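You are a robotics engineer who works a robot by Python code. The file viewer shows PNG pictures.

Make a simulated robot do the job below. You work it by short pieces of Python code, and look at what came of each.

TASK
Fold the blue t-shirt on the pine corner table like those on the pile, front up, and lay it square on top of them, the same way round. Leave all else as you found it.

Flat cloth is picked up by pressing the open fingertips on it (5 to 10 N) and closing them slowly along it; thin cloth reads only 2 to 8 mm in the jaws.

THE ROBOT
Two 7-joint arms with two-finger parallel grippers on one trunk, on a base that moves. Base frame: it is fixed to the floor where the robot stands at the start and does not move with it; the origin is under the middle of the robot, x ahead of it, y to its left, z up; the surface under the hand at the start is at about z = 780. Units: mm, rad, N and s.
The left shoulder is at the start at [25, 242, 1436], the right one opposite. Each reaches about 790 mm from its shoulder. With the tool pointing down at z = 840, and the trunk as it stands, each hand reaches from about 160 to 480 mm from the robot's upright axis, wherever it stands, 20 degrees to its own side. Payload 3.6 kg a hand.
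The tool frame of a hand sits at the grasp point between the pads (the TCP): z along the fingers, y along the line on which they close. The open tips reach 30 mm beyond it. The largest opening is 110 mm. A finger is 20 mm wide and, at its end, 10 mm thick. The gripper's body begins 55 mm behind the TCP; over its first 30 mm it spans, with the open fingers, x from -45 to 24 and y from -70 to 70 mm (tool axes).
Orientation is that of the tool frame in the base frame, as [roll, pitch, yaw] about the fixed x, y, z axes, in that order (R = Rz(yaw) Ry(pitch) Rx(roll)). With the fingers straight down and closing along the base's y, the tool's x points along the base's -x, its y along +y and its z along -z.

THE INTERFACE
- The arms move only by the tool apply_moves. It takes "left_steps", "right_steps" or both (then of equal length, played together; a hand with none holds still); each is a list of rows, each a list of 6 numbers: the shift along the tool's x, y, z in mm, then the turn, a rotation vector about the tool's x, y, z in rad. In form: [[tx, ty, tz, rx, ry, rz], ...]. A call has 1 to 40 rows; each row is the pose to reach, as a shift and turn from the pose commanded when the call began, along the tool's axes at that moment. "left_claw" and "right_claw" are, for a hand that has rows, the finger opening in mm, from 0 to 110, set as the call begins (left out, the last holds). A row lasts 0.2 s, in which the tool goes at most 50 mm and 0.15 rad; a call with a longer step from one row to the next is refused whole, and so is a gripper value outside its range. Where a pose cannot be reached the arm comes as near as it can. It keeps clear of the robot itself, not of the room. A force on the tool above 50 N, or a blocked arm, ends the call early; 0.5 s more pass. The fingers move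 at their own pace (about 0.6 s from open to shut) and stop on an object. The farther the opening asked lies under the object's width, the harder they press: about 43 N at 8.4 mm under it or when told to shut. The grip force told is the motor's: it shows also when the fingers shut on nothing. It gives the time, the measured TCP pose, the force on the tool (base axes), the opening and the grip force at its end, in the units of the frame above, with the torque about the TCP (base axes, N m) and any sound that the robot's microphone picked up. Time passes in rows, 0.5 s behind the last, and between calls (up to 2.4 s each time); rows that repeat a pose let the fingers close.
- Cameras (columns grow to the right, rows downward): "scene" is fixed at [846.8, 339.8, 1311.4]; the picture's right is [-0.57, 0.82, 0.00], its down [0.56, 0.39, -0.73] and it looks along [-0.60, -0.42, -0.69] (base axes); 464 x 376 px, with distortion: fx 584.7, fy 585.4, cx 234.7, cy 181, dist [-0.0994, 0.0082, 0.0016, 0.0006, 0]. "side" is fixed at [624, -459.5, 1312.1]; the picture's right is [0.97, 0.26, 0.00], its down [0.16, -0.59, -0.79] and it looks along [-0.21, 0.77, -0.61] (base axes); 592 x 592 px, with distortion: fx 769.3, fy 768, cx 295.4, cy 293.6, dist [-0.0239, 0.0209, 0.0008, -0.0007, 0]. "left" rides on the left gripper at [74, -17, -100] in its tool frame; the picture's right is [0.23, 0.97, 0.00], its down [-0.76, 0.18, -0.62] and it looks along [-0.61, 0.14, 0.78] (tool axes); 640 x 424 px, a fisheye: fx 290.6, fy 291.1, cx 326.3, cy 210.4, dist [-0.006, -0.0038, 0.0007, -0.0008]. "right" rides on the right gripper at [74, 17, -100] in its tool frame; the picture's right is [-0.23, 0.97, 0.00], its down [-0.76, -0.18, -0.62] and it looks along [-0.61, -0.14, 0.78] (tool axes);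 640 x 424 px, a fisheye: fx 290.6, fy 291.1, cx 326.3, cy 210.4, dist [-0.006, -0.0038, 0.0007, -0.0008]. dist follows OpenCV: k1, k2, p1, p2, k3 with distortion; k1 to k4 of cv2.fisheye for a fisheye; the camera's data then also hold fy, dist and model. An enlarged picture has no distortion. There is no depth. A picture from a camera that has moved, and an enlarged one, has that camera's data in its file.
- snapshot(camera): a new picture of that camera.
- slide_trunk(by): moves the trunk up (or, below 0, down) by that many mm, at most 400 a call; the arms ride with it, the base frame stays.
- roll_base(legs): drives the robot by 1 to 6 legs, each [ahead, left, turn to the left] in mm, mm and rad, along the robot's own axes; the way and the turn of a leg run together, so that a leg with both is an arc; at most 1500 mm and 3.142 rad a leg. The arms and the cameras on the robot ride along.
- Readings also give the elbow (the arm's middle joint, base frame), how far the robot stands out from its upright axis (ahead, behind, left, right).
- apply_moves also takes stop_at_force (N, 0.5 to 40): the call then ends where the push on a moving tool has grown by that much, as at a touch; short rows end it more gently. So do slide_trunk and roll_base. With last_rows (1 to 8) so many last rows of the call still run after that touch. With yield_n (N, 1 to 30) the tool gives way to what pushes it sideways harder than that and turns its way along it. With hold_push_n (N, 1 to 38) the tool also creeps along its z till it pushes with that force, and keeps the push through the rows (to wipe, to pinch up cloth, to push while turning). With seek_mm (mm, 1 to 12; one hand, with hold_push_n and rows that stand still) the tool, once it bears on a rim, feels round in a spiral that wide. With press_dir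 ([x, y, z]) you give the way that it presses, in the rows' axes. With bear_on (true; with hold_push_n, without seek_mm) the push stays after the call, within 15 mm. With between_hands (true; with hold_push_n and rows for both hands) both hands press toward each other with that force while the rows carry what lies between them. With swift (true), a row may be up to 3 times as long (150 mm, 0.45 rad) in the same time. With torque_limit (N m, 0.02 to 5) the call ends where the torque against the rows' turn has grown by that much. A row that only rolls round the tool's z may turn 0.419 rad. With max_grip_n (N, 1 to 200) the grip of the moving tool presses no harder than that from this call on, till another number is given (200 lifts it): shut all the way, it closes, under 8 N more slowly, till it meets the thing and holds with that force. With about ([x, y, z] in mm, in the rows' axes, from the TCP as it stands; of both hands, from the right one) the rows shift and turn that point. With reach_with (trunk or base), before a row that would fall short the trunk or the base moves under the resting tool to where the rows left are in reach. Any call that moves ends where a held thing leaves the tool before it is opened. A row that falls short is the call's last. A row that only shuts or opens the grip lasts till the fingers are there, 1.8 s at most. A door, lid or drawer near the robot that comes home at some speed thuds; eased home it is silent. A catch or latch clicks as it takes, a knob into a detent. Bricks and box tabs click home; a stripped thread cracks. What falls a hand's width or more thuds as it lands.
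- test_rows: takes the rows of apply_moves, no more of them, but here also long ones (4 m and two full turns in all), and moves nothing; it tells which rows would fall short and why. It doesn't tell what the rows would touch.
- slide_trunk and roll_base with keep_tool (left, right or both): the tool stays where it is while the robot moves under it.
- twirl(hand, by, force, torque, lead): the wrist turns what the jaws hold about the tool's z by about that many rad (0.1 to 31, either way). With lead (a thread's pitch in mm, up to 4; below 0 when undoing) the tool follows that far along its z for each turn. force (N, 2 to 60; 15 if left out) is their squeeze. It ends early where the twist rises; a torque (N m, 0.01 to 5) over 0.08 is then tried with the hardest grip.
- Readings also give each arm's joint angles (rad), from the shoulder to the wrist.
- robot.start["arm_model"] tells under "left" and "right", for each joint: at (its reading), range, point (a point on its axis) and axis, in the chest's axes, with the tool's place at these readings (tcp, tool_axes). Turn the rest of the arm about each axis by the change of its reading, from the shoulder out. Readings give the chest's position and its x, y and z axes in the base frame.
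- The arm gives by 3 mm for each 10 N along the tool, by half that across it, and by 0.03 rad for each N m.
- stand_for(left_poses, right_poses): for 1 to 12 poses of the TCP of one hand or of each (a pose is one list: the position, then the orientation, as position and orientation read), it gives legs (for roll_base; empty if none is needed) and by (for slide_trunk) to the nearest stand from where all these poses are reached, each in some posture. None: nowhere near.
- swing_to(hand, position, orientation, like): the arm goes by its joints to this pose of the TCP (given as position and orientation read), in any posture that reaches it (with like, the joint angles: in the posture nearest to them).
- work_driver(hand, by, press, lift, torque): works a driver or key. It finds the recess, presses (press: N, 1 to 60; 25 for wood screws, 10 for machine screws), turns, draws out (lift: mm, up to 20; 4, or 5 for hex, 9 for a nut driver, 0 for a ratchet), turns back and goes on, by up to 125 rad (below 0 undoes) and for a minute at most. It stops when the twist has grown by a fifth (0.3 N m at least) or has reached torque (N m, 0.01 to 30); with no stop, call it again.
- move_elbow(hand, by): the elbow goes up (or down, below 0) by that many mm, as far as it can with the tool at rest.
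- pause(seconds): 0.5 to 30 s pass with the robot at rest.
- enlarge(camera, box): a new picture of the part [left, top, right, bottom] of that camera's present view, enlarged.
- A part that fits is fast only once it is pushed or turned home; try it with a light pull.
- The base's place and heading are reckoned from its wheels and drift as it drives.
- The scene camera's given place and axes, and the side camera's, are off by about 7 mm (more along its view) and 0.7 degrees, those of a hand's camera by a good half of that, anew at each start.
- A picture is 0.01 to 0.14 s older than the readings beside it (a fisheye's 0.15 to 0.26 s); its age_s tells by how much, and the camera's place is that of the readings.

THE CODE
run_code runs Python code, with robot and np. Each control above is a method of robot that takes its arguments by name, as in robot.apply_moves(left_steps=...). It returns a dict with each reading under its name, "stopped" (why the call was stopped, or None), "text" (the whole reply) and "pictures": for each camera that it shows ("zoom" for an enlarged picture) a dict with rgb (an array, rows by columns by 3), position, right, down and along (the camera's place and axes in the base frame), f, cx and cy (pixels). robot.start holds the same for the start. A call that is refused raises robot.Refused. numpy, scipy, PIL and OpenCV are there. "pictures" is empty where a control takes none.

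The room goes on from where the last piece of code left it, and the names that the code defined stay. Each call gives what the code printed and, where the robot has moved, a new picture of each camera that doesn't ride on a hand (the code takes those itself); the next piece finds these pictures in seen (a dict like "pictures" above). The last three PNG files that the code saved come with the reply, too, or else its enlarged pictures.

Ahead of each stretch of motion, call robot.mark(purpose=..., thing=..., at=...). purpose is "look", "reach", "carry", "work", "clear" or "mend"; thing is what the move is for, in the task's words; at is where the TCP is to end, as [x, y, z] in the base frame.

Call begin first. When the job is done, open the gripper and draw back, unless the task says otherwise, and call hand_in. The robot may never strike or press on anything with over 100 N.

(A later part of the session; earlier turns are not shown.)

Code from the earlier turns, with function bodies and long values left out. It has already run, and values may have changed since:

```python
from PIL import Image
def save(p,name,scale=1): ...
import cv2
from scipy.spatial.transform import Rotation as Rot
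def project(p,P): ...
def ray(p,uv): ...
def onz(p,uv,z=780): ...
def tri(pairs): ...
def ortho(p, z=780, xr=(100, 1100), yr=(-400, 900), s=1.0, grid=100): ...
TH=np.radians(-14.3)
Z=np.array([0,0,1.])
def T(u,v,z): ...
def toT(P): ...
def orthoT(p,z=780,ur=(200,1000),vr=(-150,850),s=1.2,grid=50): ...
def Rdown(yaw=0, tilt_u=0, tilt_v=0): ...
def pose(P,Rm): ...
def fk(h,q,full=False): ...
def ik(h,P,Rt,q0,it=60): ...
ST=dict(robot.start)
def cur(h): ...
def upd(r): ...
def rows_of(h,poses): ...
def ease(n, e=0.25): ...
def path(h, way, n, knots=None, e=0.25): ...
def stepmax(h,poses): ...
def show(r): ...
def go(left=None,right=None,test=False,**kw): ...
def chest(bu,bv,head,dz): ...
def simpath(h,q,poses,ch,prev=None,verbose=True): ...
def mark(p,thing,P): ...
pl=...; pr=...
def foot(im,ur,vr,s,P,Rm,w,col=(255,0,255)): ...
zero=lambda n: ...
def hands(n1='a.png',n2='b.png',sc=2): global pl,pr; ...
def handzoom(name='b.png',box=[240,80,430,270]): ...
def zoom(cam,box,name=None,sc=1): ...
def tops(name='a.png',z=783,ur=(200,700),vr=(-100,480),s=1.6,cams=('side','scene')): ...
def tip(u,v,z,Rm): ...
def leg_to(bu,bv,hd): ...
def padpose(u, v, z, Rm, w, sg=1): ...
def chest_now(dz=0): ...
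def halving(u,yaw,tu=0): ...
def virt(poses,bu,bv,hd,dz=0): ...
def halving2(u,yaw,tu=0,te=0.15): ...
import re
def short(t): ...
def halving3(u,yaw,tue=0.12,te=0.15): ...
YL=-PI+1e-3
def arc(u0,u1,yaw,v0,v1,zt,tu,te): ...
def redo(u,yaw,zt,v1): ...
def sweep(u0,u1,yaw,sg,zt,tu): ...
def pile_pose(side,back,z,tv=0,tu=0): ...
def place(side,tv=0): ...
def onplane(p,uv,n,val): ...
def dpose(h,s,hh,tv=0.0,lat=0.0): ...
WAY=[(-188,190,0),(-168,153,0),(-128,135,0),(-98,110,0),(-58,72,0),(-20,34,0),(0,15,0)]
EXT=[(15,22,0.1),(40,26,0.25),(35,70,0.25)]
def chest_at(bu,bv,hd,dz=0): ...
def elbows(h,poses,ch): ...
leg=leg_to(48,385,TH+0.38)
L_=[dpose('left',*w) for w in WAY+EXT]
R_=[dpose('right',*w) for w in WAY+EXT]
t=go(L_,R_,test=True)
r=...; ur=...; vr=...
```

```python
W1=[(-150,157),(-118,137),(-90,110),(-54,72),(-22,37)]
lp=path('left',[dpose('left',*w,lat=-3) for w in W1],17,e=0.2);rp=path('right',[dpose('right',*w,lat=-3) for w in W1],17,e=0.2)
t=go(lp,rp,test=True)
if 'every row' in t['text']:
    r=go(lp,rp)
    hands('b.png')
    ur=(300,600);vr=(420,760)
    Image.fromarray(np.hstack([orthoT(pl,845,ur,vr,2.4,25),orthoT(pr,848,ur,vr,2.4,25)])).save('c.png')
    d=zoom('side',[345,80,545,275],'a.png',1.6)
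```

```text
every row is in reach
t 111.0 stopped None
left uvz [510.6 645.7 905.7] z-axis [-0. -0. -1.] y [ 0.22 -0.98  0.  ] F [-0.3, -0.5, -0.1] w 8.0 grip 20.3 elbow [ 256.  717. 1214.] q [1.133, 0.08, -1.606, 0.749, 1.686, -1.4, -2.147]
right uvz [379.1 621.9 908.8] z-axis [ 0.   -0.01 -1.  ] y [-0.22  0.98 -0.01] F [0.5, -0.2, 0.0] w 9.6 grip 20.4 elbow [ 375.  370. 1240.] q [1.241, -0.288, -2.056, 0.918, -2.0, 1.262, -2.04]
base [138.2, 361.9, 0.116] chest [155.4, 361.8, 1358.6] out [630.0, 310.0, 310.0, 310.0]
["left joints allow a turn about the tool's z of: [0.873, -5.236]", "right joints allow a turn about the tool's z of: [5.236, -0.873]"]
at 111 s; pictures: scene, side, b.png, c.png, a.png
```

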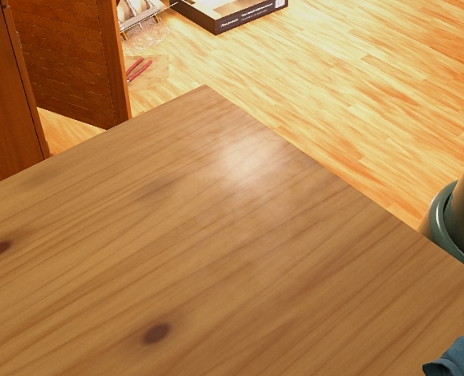

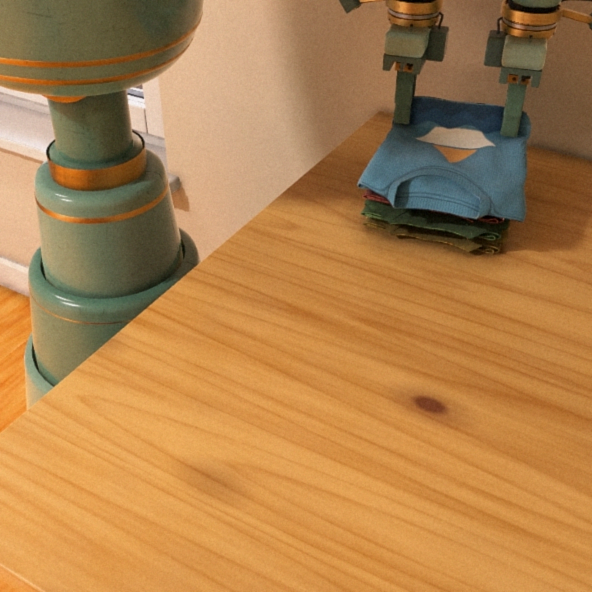

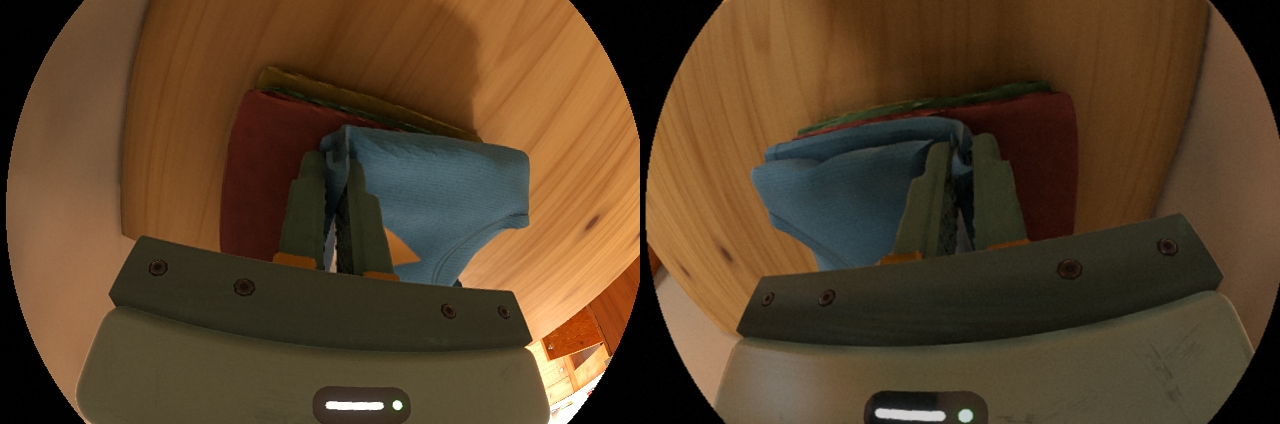

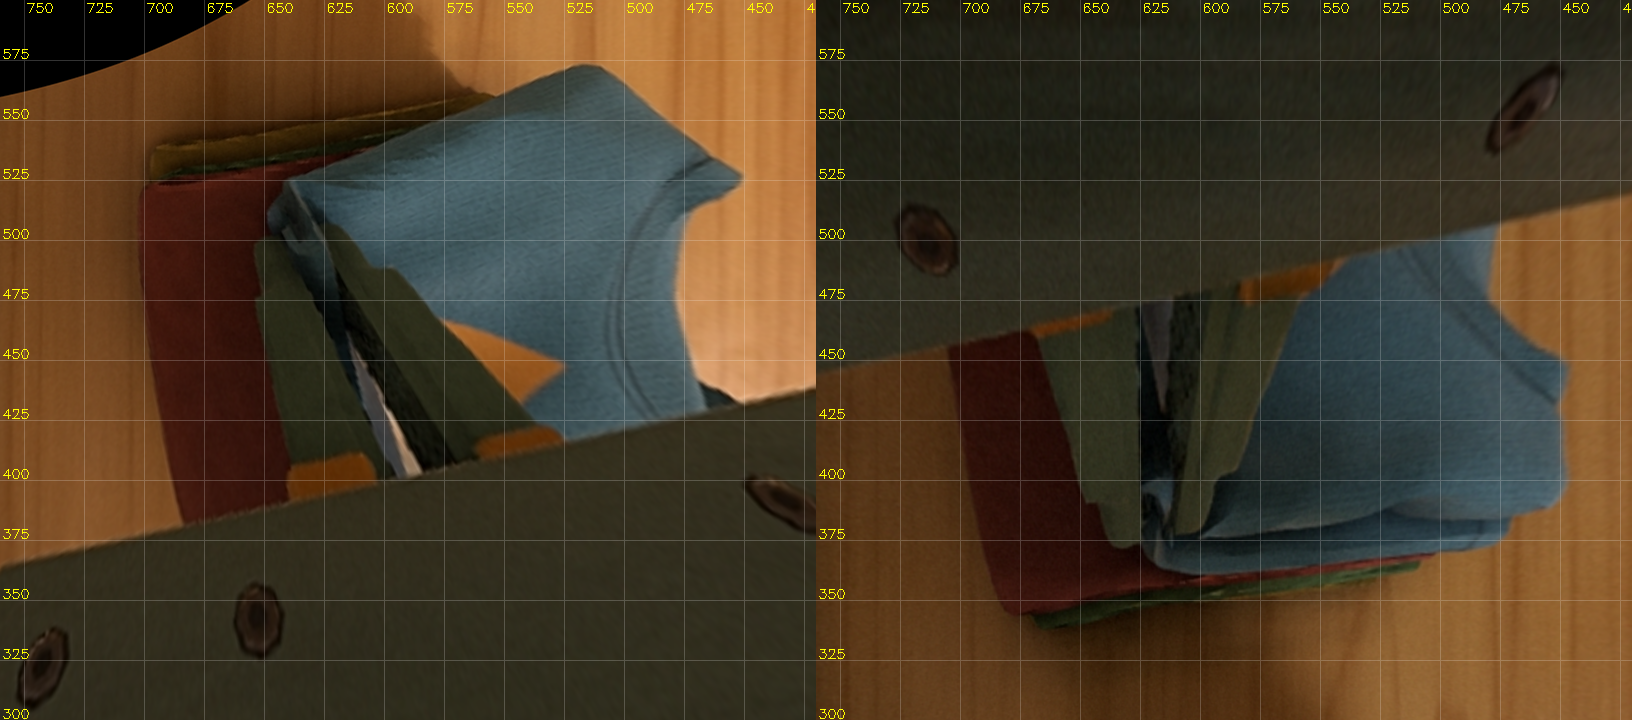

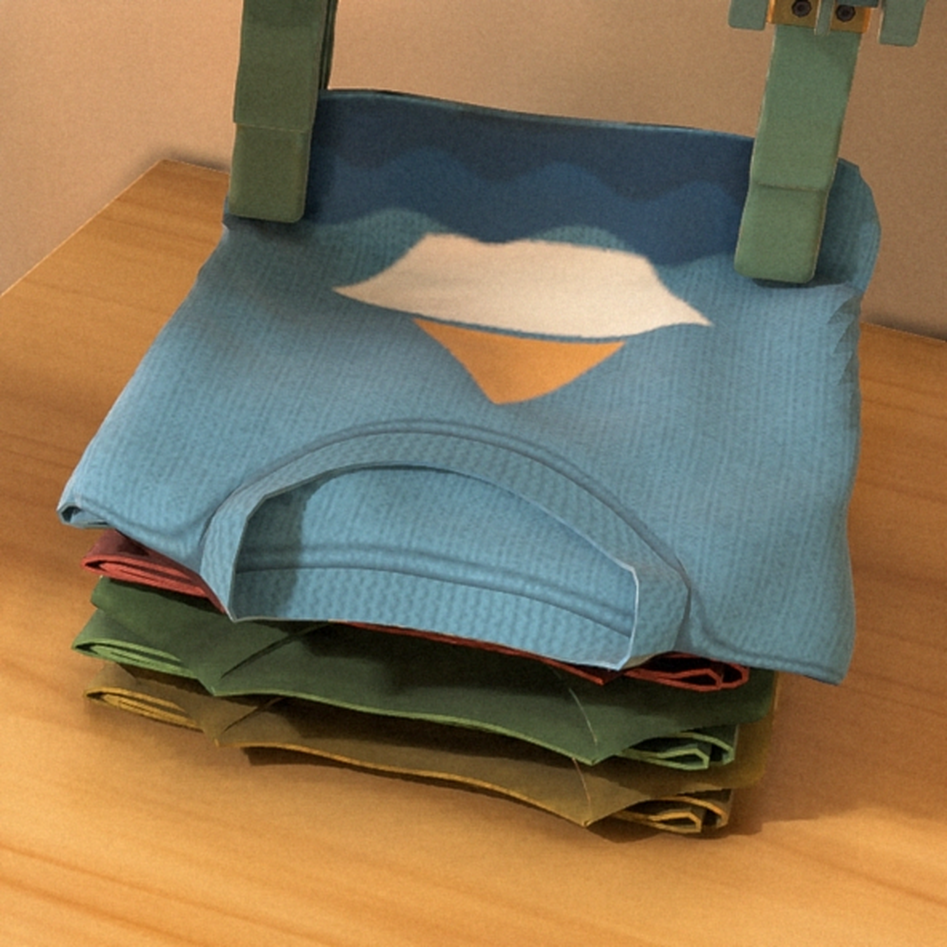

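```python
A=np.radians(10.0)-0.02
lp=path('left',[dpose('left',-6,30,-0.03,lat=-4.5),dpose('left',3,24,-0.06,lat=-5)],6);rp=path('right',[dpose('right',-6,30,-0.03,lat=-4.5),dpose('right',3,24,-0.06,lat=-5)],6)
t=go(lp,rp,test=True)
if 'every row' in t['text']:
    r=go(lp,rp)
    hands('b.png')
    ur=(300,600);vr=(420,760)
    Image.fromarray(np.hstack([orthoT(pl,848,ur,vr,2.4,25),orthoT(pr,851,ur,vr,2.4,25)])).save('c.png')
    d=zoom('side',[345,80,545,275],'a.png',1.6)
```

```text
right hand would fall short: row 5, 6 (row 5: joint 2 at its end (1 is at the shoulder); short by 4.0 mm and 0.017 rad; the last pose is in reach with the trunk moved by -250.0 mm; with reach_with the robot looks for a place from which the rows are in reach)
at 111 s; pictures: scene, side
```

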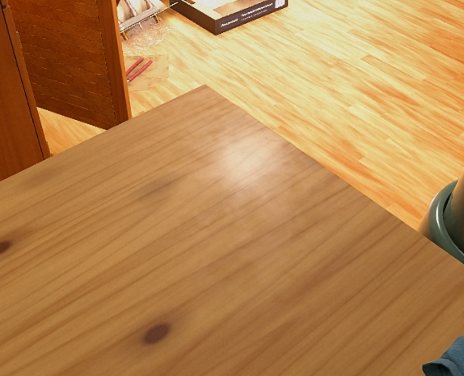

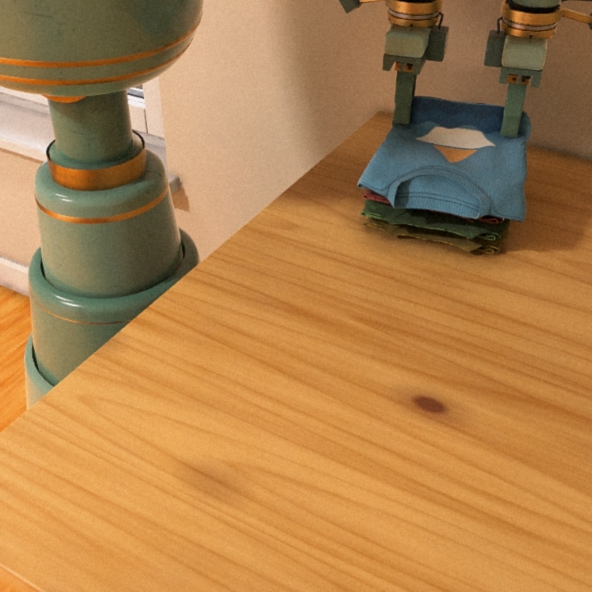

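```python
lp=path('left',[dpose('left',-6,30,0,lat=-4.5),dpose('left',3,24,0,lat=-5)],6);rp=path('right',[dpose('right',-6,30,0,lat=-4.5),dpose('right',3,24,0,lat=-5)],6)
t=go(lp,rp,test=True)
if 'every row' in t['text']:
    r=go(lp,rp)
    hands('b.png')
    ur=(300,600);vr=(420,760)
    Image.fromarray(np.hstack([orthoT(pl,848,ur,vr,2.4,25),orthoT(pr,851,ur,vr,2.4,25)])).save('c.png')
    d=zoom('side',[345,80,545,275],'a.png',1.6)
```

```text
every row is in reach
t 112.7 stopped None
left uvz [503.7 668.3 893.3] z-axis [ 0.01 -0.   -1.  ] y [ 0.21 -0.98  0.  ] F [-0.1, -0.6, -0.1] w 8.0 grip 21.3 elbow [ 252.  728. 1217.] q [1.152, 0.119, -1.721, 0.749, 1.751, -1.297, -2.224]
right uvz [372.2 647.5 896.4] z-axis [ 0.  0. -1.] y [-0.2   0.98  0.  ] F [0.6, -0.3, 0.2] w 9.2 grip 20.5 elbow [ 335.  393. 1221.] q [1.126, -0.41, -1.99, 0.649, -2.051, 1.292, -2.162]
base [138.2, 361.9, 0.116] chest [155.4, 361.5, 1359.7] out [630.0, 310.0, 320.0, 310.0]
["left joints allow a turn about the tool's z of: [0.349, -5.236]", "right joints allow a turn about the tool's z of: [4.538, -0.873]"]
at 113 s; pictures: scene, side, b.png, c.png, a.png
```

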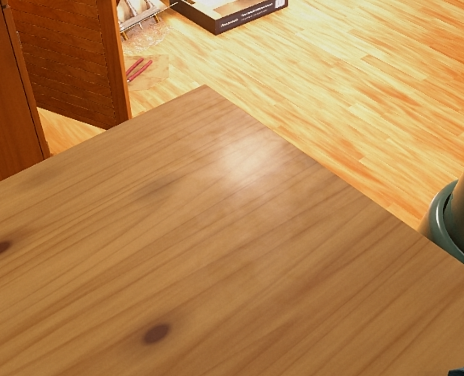

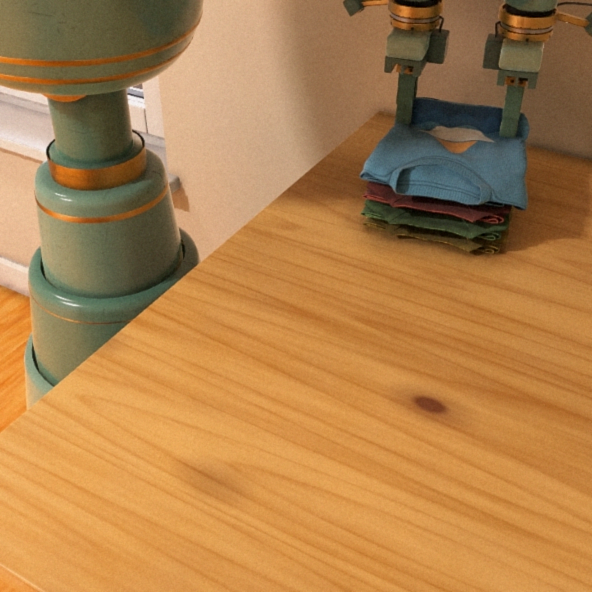

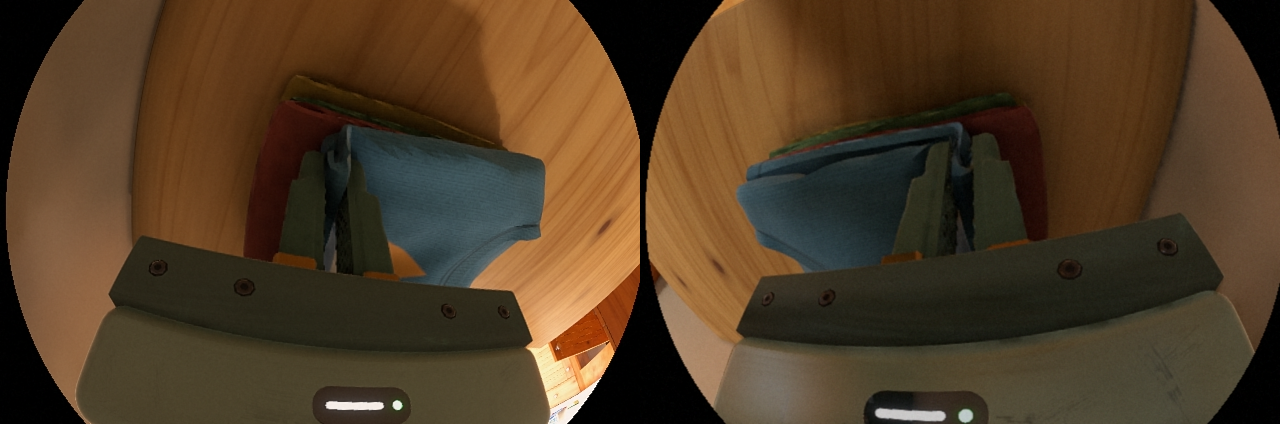

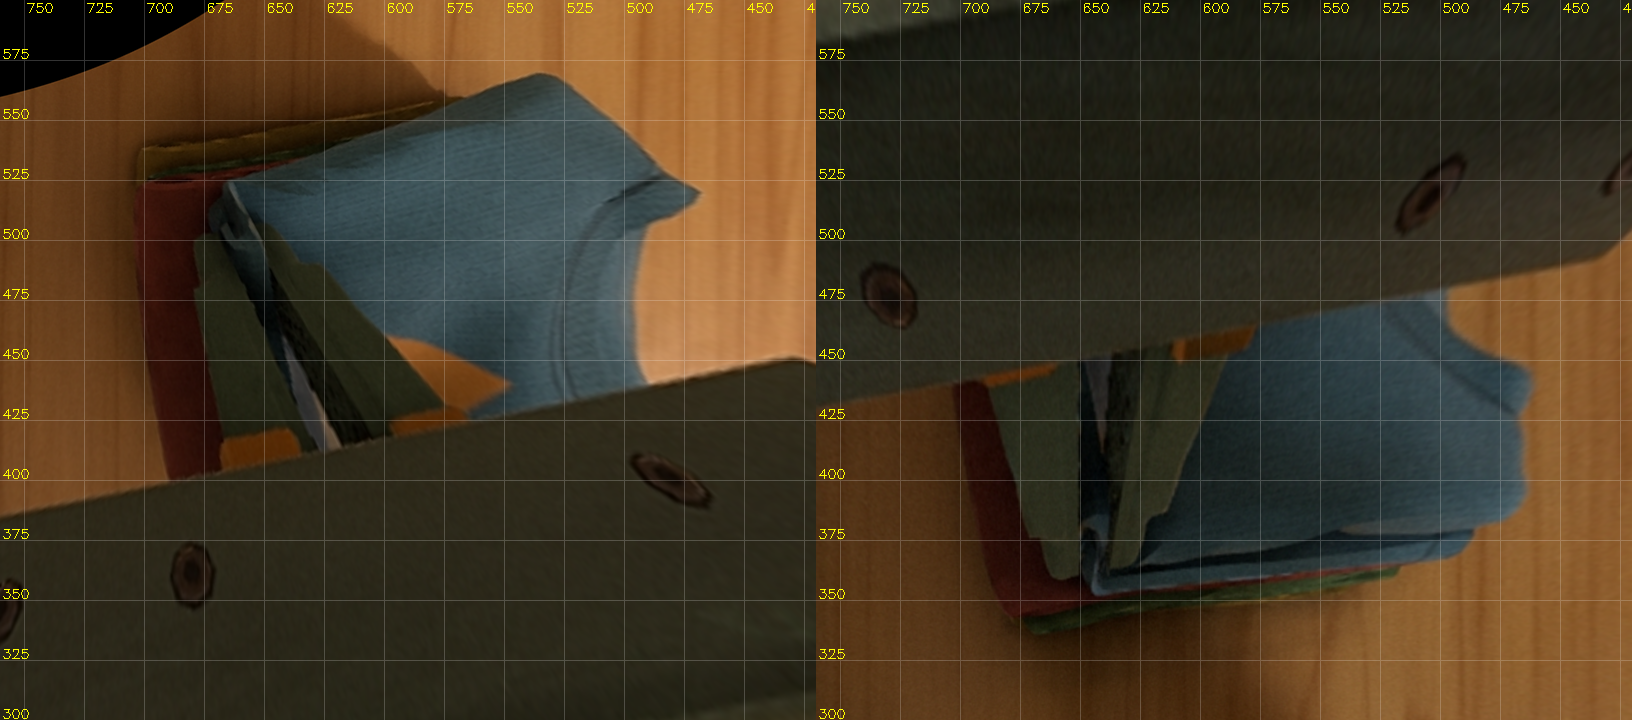

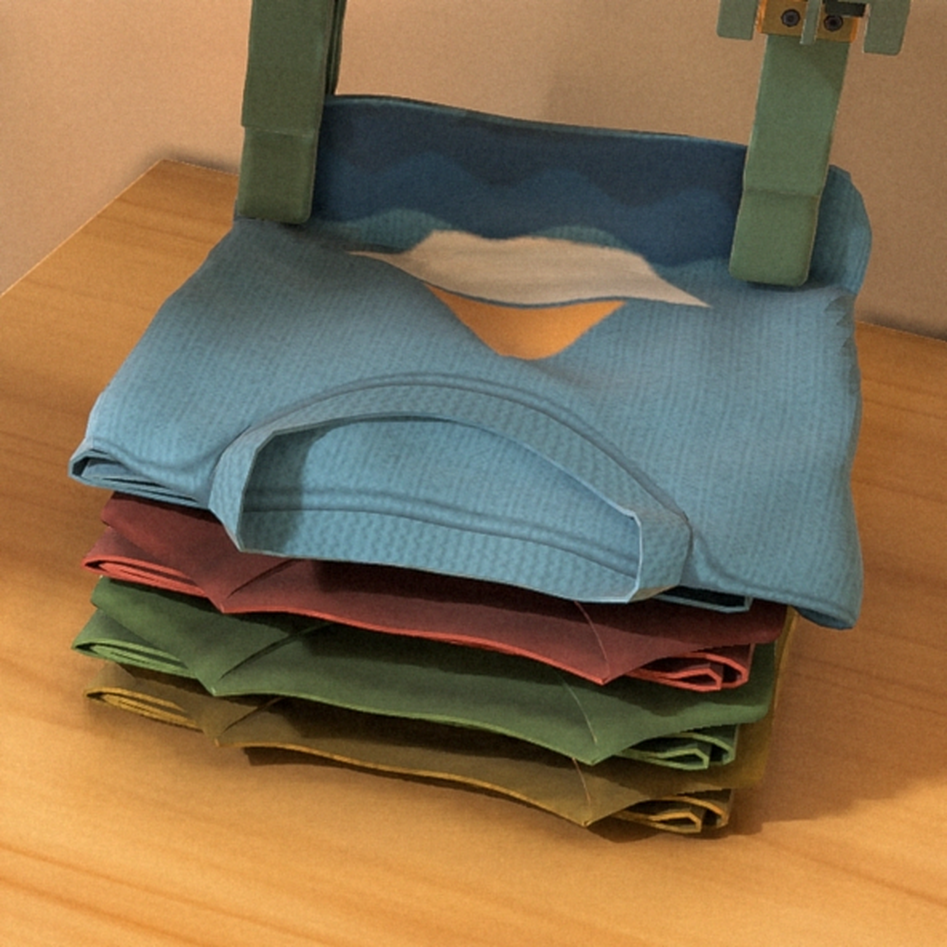

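```python
W2=[(4,25,0.02),(9,27,0.07),(17,30,0.13),(26,33,0.19),(34,36,0.25),(37,48,0.27),(34,68,0.27),(22,88,0.24),(0,102,0.18),(-25,110,0.1),(-45,113,0.04),(-55,114,0.0)]
lp=[dpose('left',*w,lat=-5) for w in W2];rp=[dpose('right',*w,lat=-5) for w in W2]
print(elbows('left',lp,chest_now()))
t=go(lp,rp,test=True)
if 'every row' in t['text']:
    mark('clear','folded blue t-shirt on the pile',lp[-1][0])
    r=go(lp,rp,left_claw=44,right_claw=44)
    hands('b.png')
    ur=(300,600);vr=(420,760)
    Image.fromarray(np.hstack([orthoT(pl,852,ur,vr,2.4,25),orthoT(pr,855,ur,vr,2.4,25)])).save('c.png')
    d=zoom('side',[345,80,545,275],'a.png',1.6)
```

```text
[[723, 1218], [720, 1220], [717, 1223], [714, 1225], [710, 1226], [717, 1233], [729, 1246], [737, 1258], [740, 1265], [740, 1267], [738, 1265], [738, 1264]]
every row is in reach
t 115.5 stopped None
left uvz [514.3 610.8 983.3] z-axis [-0.    0.01 -1.  ] y [ 0.2  -0.98 -0.01] F [0.0, -0.2, 0.1] w 44.0 grip 0.0 elbow [ 269.  738. 1262.] q [1.309, 0.127, -1.703, 1.026, 1.836, -1.52, -1.913]
right uvz [380.2 590.3 986.4] z-axis [-0.  0. -1.] y [-0.2   0.98  0.  ] F [0.3, 0.1, 0.2] w 44.4 grip 0.1 elbow [ 426.  328. 1293.] q [1.431, -0.096, -1.967, 1.344, -2.054, 1.374, -1.878]
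base [138.2, 362.0, 0.116] chest [155.4, 361.6, 1358.5] out [620.0, 310.0, 320.0, 300.0]
["left joints allow a turn about the tool's z of: [1.047, -5.236]", "right joints allow a turn about the tool's z of: [5.236, -1.222]"]
at 115 s; pictures: scene, side, b.png, c.png, a.png
```

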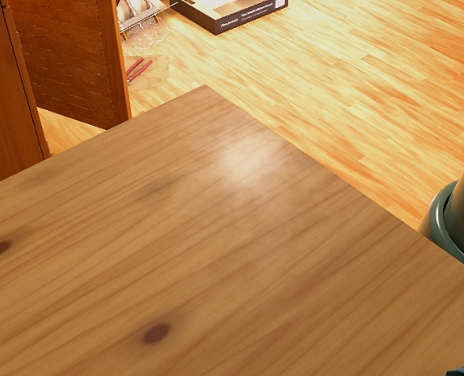

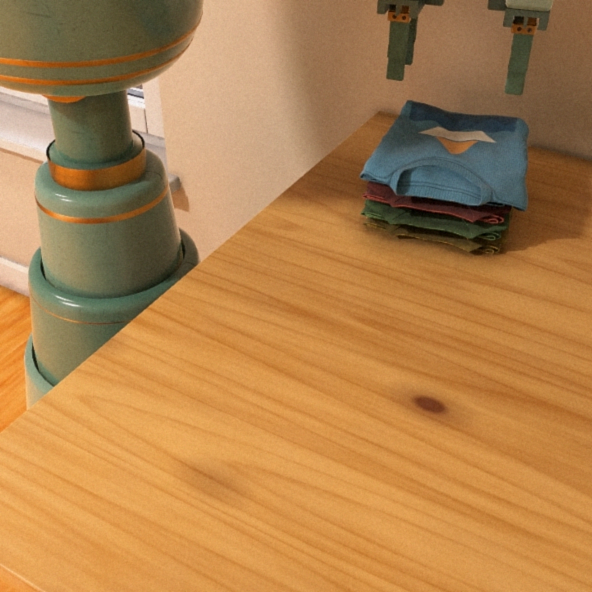

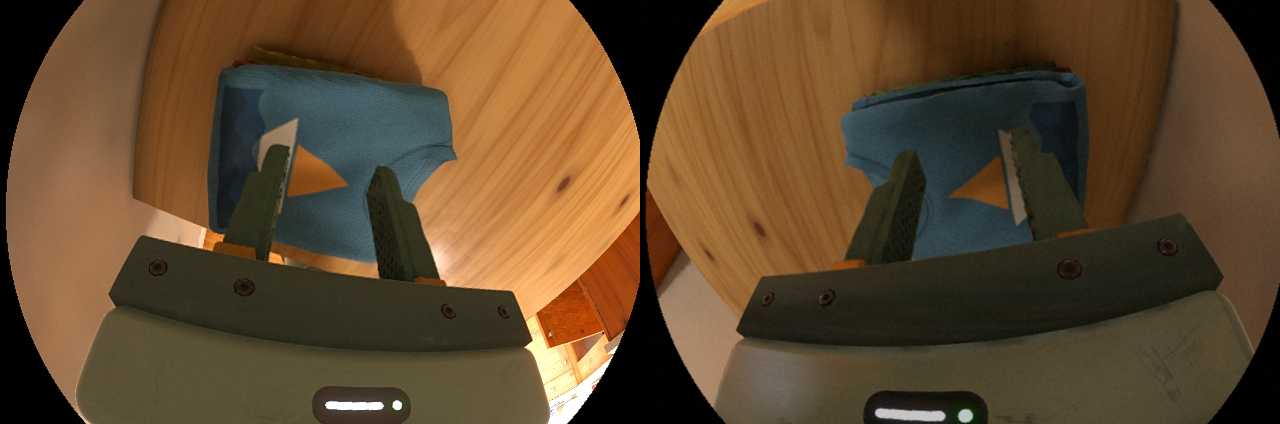

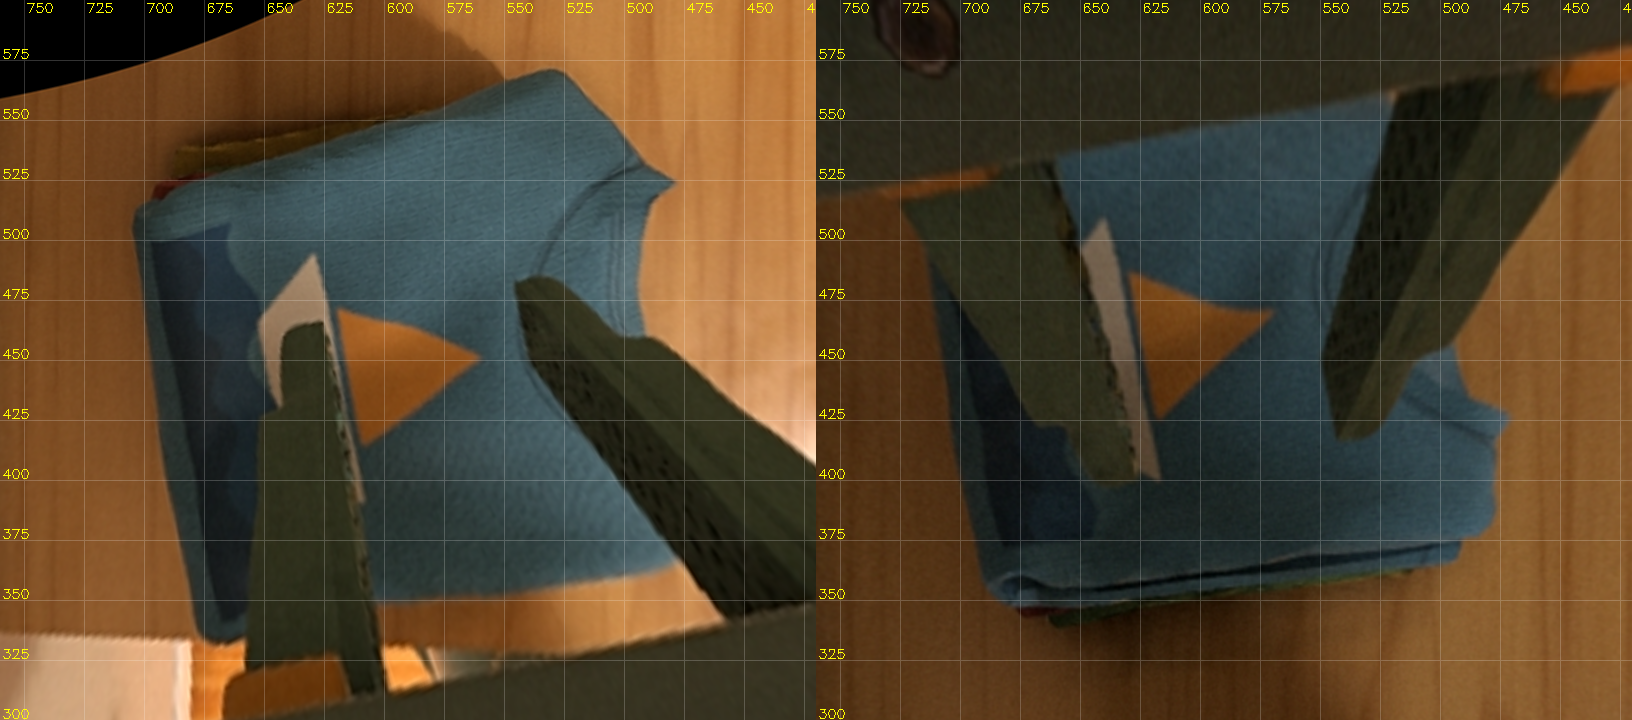

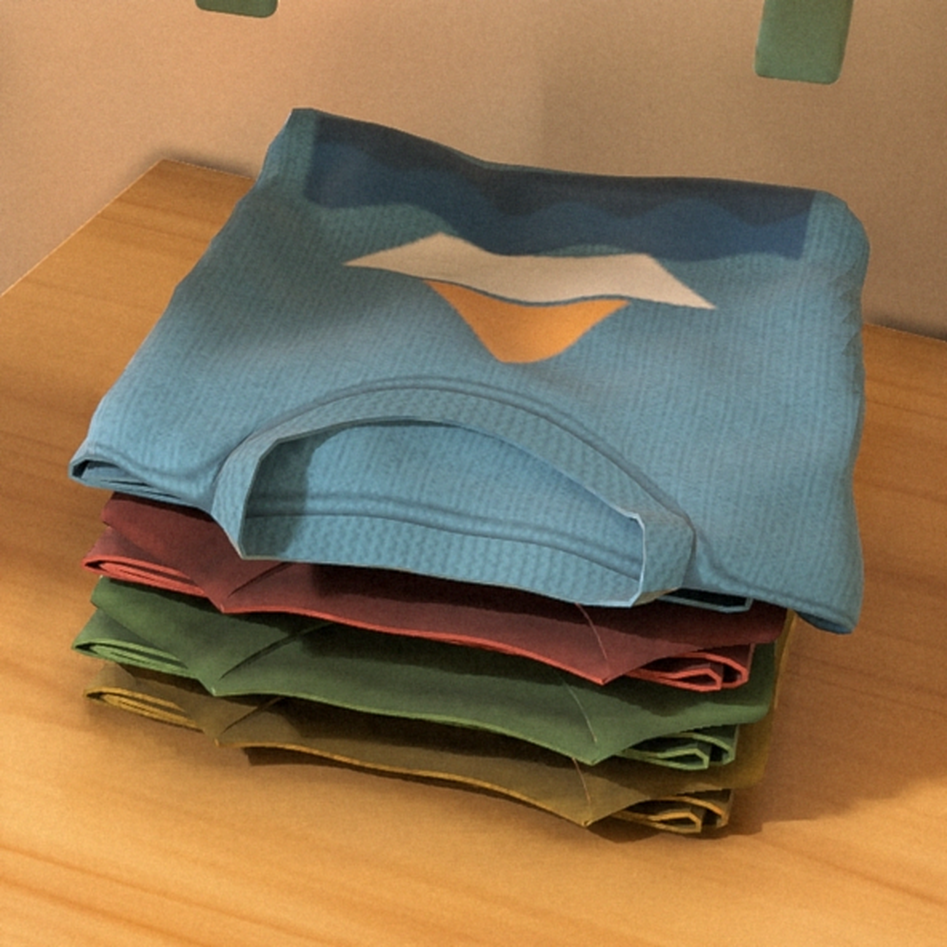

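```python
zl3=zoom('left',[190,40,470,280]);zr3=zoom('right',[190,40,470,280])
Image.fromarray(np.hstack([zl3['rgb'],zr3['rgb']])).resize((1920,960),Image.LANCZOS).save('b.png')
# side camera brought into the present told frame through the red shirt's outline
src=np.array([(351,668),(518,695),(384,482),(558,511)],float);dst=np.array([(349,682),(516,707),(377.5,493.5),(553.5,521.5)],float)
ms,md=src.mean(0),dst.mean(0);Hh=(src-ms).T@(dst-md);ang=np.arctan2(Hh[0,1]-Hh[1,0],Hh[0,0]+Hh[1,1])
Rz_=Rot.from_rotvec(Z*ang).as_matrix();print(np.degrees(ang),md-ms)
def moved(p):
    q=dict(p);q['position']=T(*md,0)+Rz_@(p['position']-T(*ms,0))
    for k in ('right','down','along'): q[k]=Rz_@p[k]
    return q
dm=moved(d)
ims=[orthoT(dm,zz,(310,600),(430,750),2,25) for zz in (850,862,875)]
for im in ims:
    pts=np.array([[(750-v)*2,(600-u)*2] for u,v in dst[[0,1,3,2]]]).astype(np.int32);cv2.polylines(im,[pts],True,(255,0,255),1)
Image.fromarray(np.hstack(ims)).save('c.png')
```

```text
-0.8737430784304772 [-3.75 12.  ]
at 115 s; pictures: b.png, c.png
```

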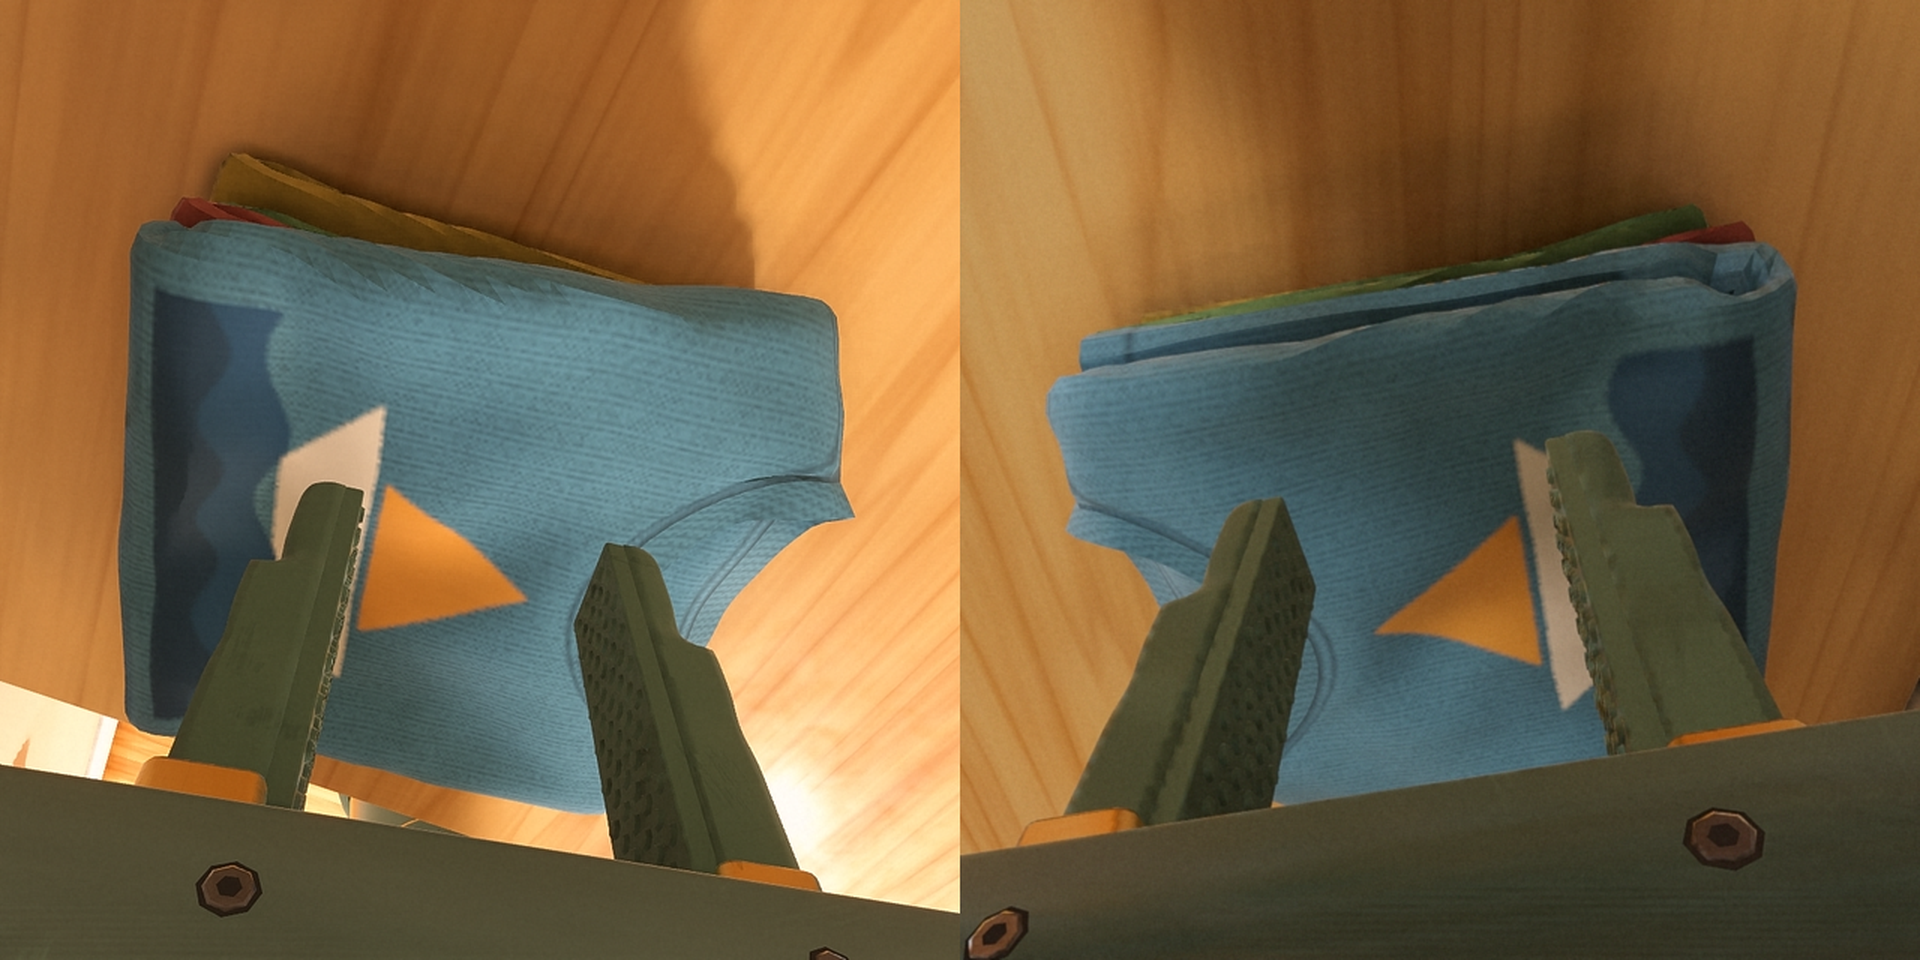

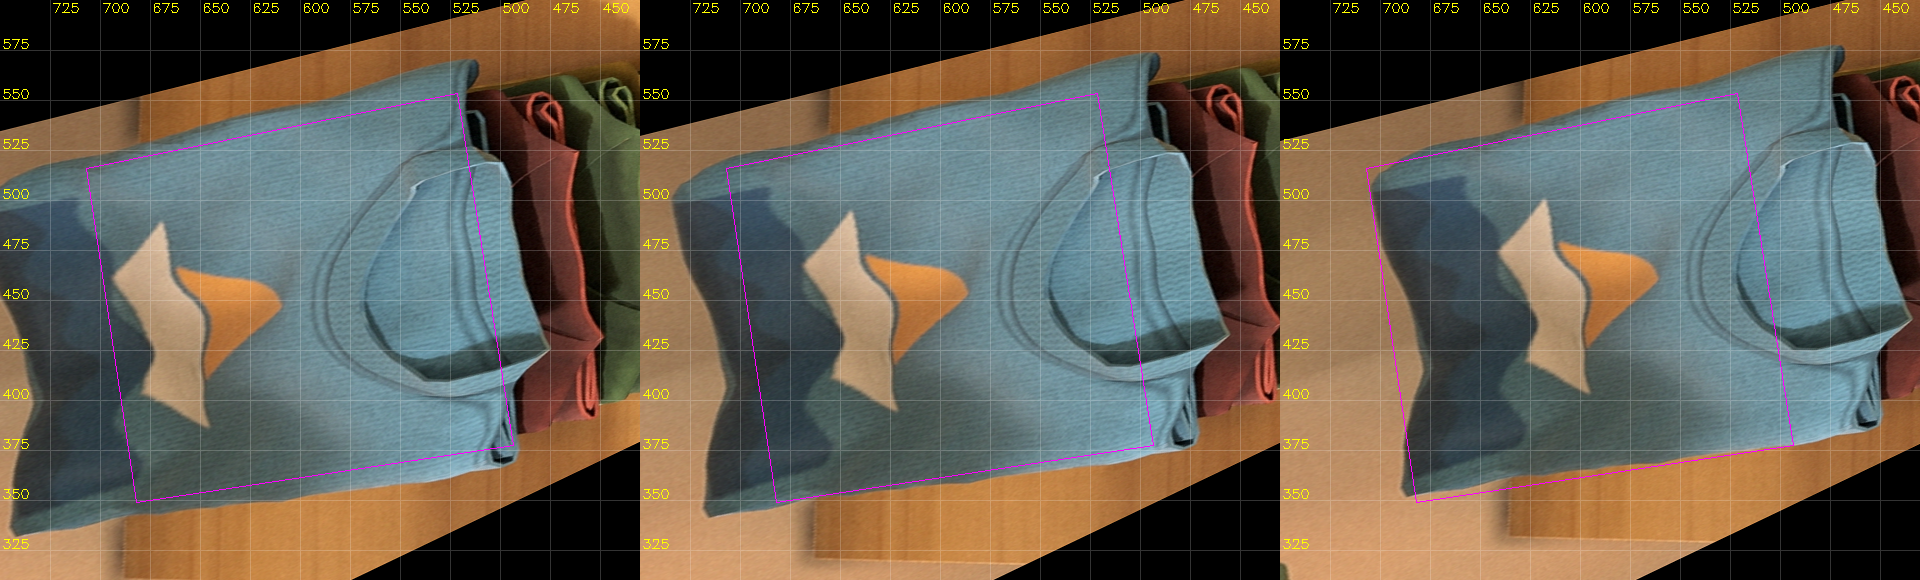

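```python
A0=np.radians(10);axl=np.array([-np.sin(A0),np.cos(A0)]);axw=np.array([np.cos(A0),np.sin(A0)]);O=np.array([472,481.])
def pc(X):
    q=toT(X);return np.round([(q[:2]-O)@axw,(q[:2]-O)@axl,q[2]],1)
Lq=lambda x,y:(zl3,(x/1.5,y/1.5));Rq=lambda x,y:(zr3,((x-960)/1.5,y/1.5));Sq=lambda x,y:(dm,(x/1.6,y/1.6))
for n,obs in [('far shoulder',[Lq(828,302),Sq(848,632)]),('near shoulder',[Rq(1055,383),Sq(88,438)]),('near hem',[Rq(1080,340),Sq(72,472)]),('far neck',[Lq(853,518),Sq(632,604)]),('near neck',[Rq(1068,530),Sq(243,556)]),
    ('fold far',[Lq(140,228),Sq(858,220)]),('fold near',[Rq(1785,268),Sq(296,110)]),('print far',[Lq(157,291),Sq(812,195)]),('print near',[Rq(1753,338),Sq(320,118)]),('sail far',[Lq(388,486),Rq(1541,665),Sq(625,302)]),('sail near',[Lq(359,630),Rq(1514,516),Sq(425,283)]),('boat far',[Lq(385,407),Rq(1563,709),Sq(715,307)]),('sail tip',[Lq(527,600),Rq(1375,632),Sq(535,364)])]:
    X,er=tri(obs);print(n,pc(X),np.round(er,1))
print('red',[np.round([(p-O)@axw,(p-O)@axl]).tolist() for p in dst])
```

```text
far shoulder [103.7  25.6 843.3] [1.7 1.7]
near shoulder [-93.3  23.3 865.3] [0.4 0.4]
near hem [-99.1  29.2 851.4] [1.2 1.2]
far neck [ 51.9  -7.3 860.2] [1. 1.]
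near neck [-45.5  -2.2 853.3] [0. 0.]
fold far [ 83.2 205.6 871.7] [0.4 0.4]
fold near [-83.  217.3 875.8] [2.8 2.8]
print far [ 70.9 199.5 879.5] [1. 1.]
print near [-71.7 208.1 879.6] [0.2 0.2]
sail far [ 29.6 139.9 868.5] [4.3 4.4 1.7]
sail near [-26.4 139.  865.1] [4.1 3.7 0.7]
boat far [ 52.6 145.4 868. ] [4.4 4.5 1.1]
sail tip [  7.1  88.3 871. ] [3.7 4.  4. ]
red [[-86.0, 219.0], [83.0, 215.0], [-91.0, 29.0], [87.0, 26.0]]
at 115 s; pictures: none, as the robot has not moved
```

```python
def ppose(h,lat,lon,z):
    p=O+lat*axw+lon*axl
    return tip(p[0],p[1],z,Rot.from_rotvec(Z*A0).as_matrix()@Rdown(YL if h=='left' else 0))
L_=[ppose('left',124,42,930),ppose('left',124,42,835),ppose('left',90,42,843)];R_=[ppose('right',-122,42,936),ppose('right',-122,42,846),ppose('right',-100,42,846)]
for hd in (0.15,0.08,0.0):
    r=robot.test_rows(left_steps=rows_of('left',virt(L_[:1],48,385,TH+hd,0)+virt(L_[1:],48,385,TH+hd,-70)),right_steps=rows_of('right',virt(R_[:1],48,385,TH+hd,0)+virt(R_[1:],48,385,TH+hd,-70)))
    print(hd,short(r['text']),elbows('left',L_[:1],chest_at(48,385,hd)),elbows('left',L_[1:],chest_at(48,385,hd,-70)))
    if hd==0.08: ok='every row' in r['text']
if ok:
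    mark('reach','folded blue t-shirt on the pile: its two sides at the shoulders',L_[1][0])
    r=upd(robot.roll_base(legs=[leg_to(48,385,TH+0.08)]));show(r)
    hands('b.png')
    ur=(300,600);vr=(420,760)
    Image.fromarray(np.hstack([orthoT(pl,845,ur,vr,2.4,25),orthoT(pr,852,ur,vr,2.4,25)])).save('c.png')
```

```text
0.15 every row is in reach [[661, 1249]] [[641, 1165], [692, 1172]]
0.08 every row is in reach [[685, 1252]] [[671, 1168], [708, 1176]]
0.0 every row is in reach [[705, 1256]] [[694, 1172], [722, 1180]]
t 116.9 stopped None
left uvz [562.2 472.9 982.9] z-axis [ 0.    0.01 -1.  ] y [-0.08 -1.   -0.01] F [-0.1, -0.3, 0.0] w 44.0 grip 0.0 elbow [ 363.  662. 1262.] q [1.309, 0.127, -1.703, 1.028, 1.834, -1.52, -1.911]
right uvz [428.6 490.6 986.8] z-axis [-0.  0. -1.] y [0.08 1.   0.  ] F [0.0, -0.1, 0.4] w 44.4 grip 0.1 elbow [ 401.  226. 1293.] q [1.433, -0.096, -1.965, 1.342, -2.053, 1.375, -1.881]
base [146.2, 356.2, -0.173] chest [158.9, 357.3, 1358.8] out [620.0, 310.0, 320.0, 300.0]
at 117 s; pictures: scene, side, b.png, c.png
```

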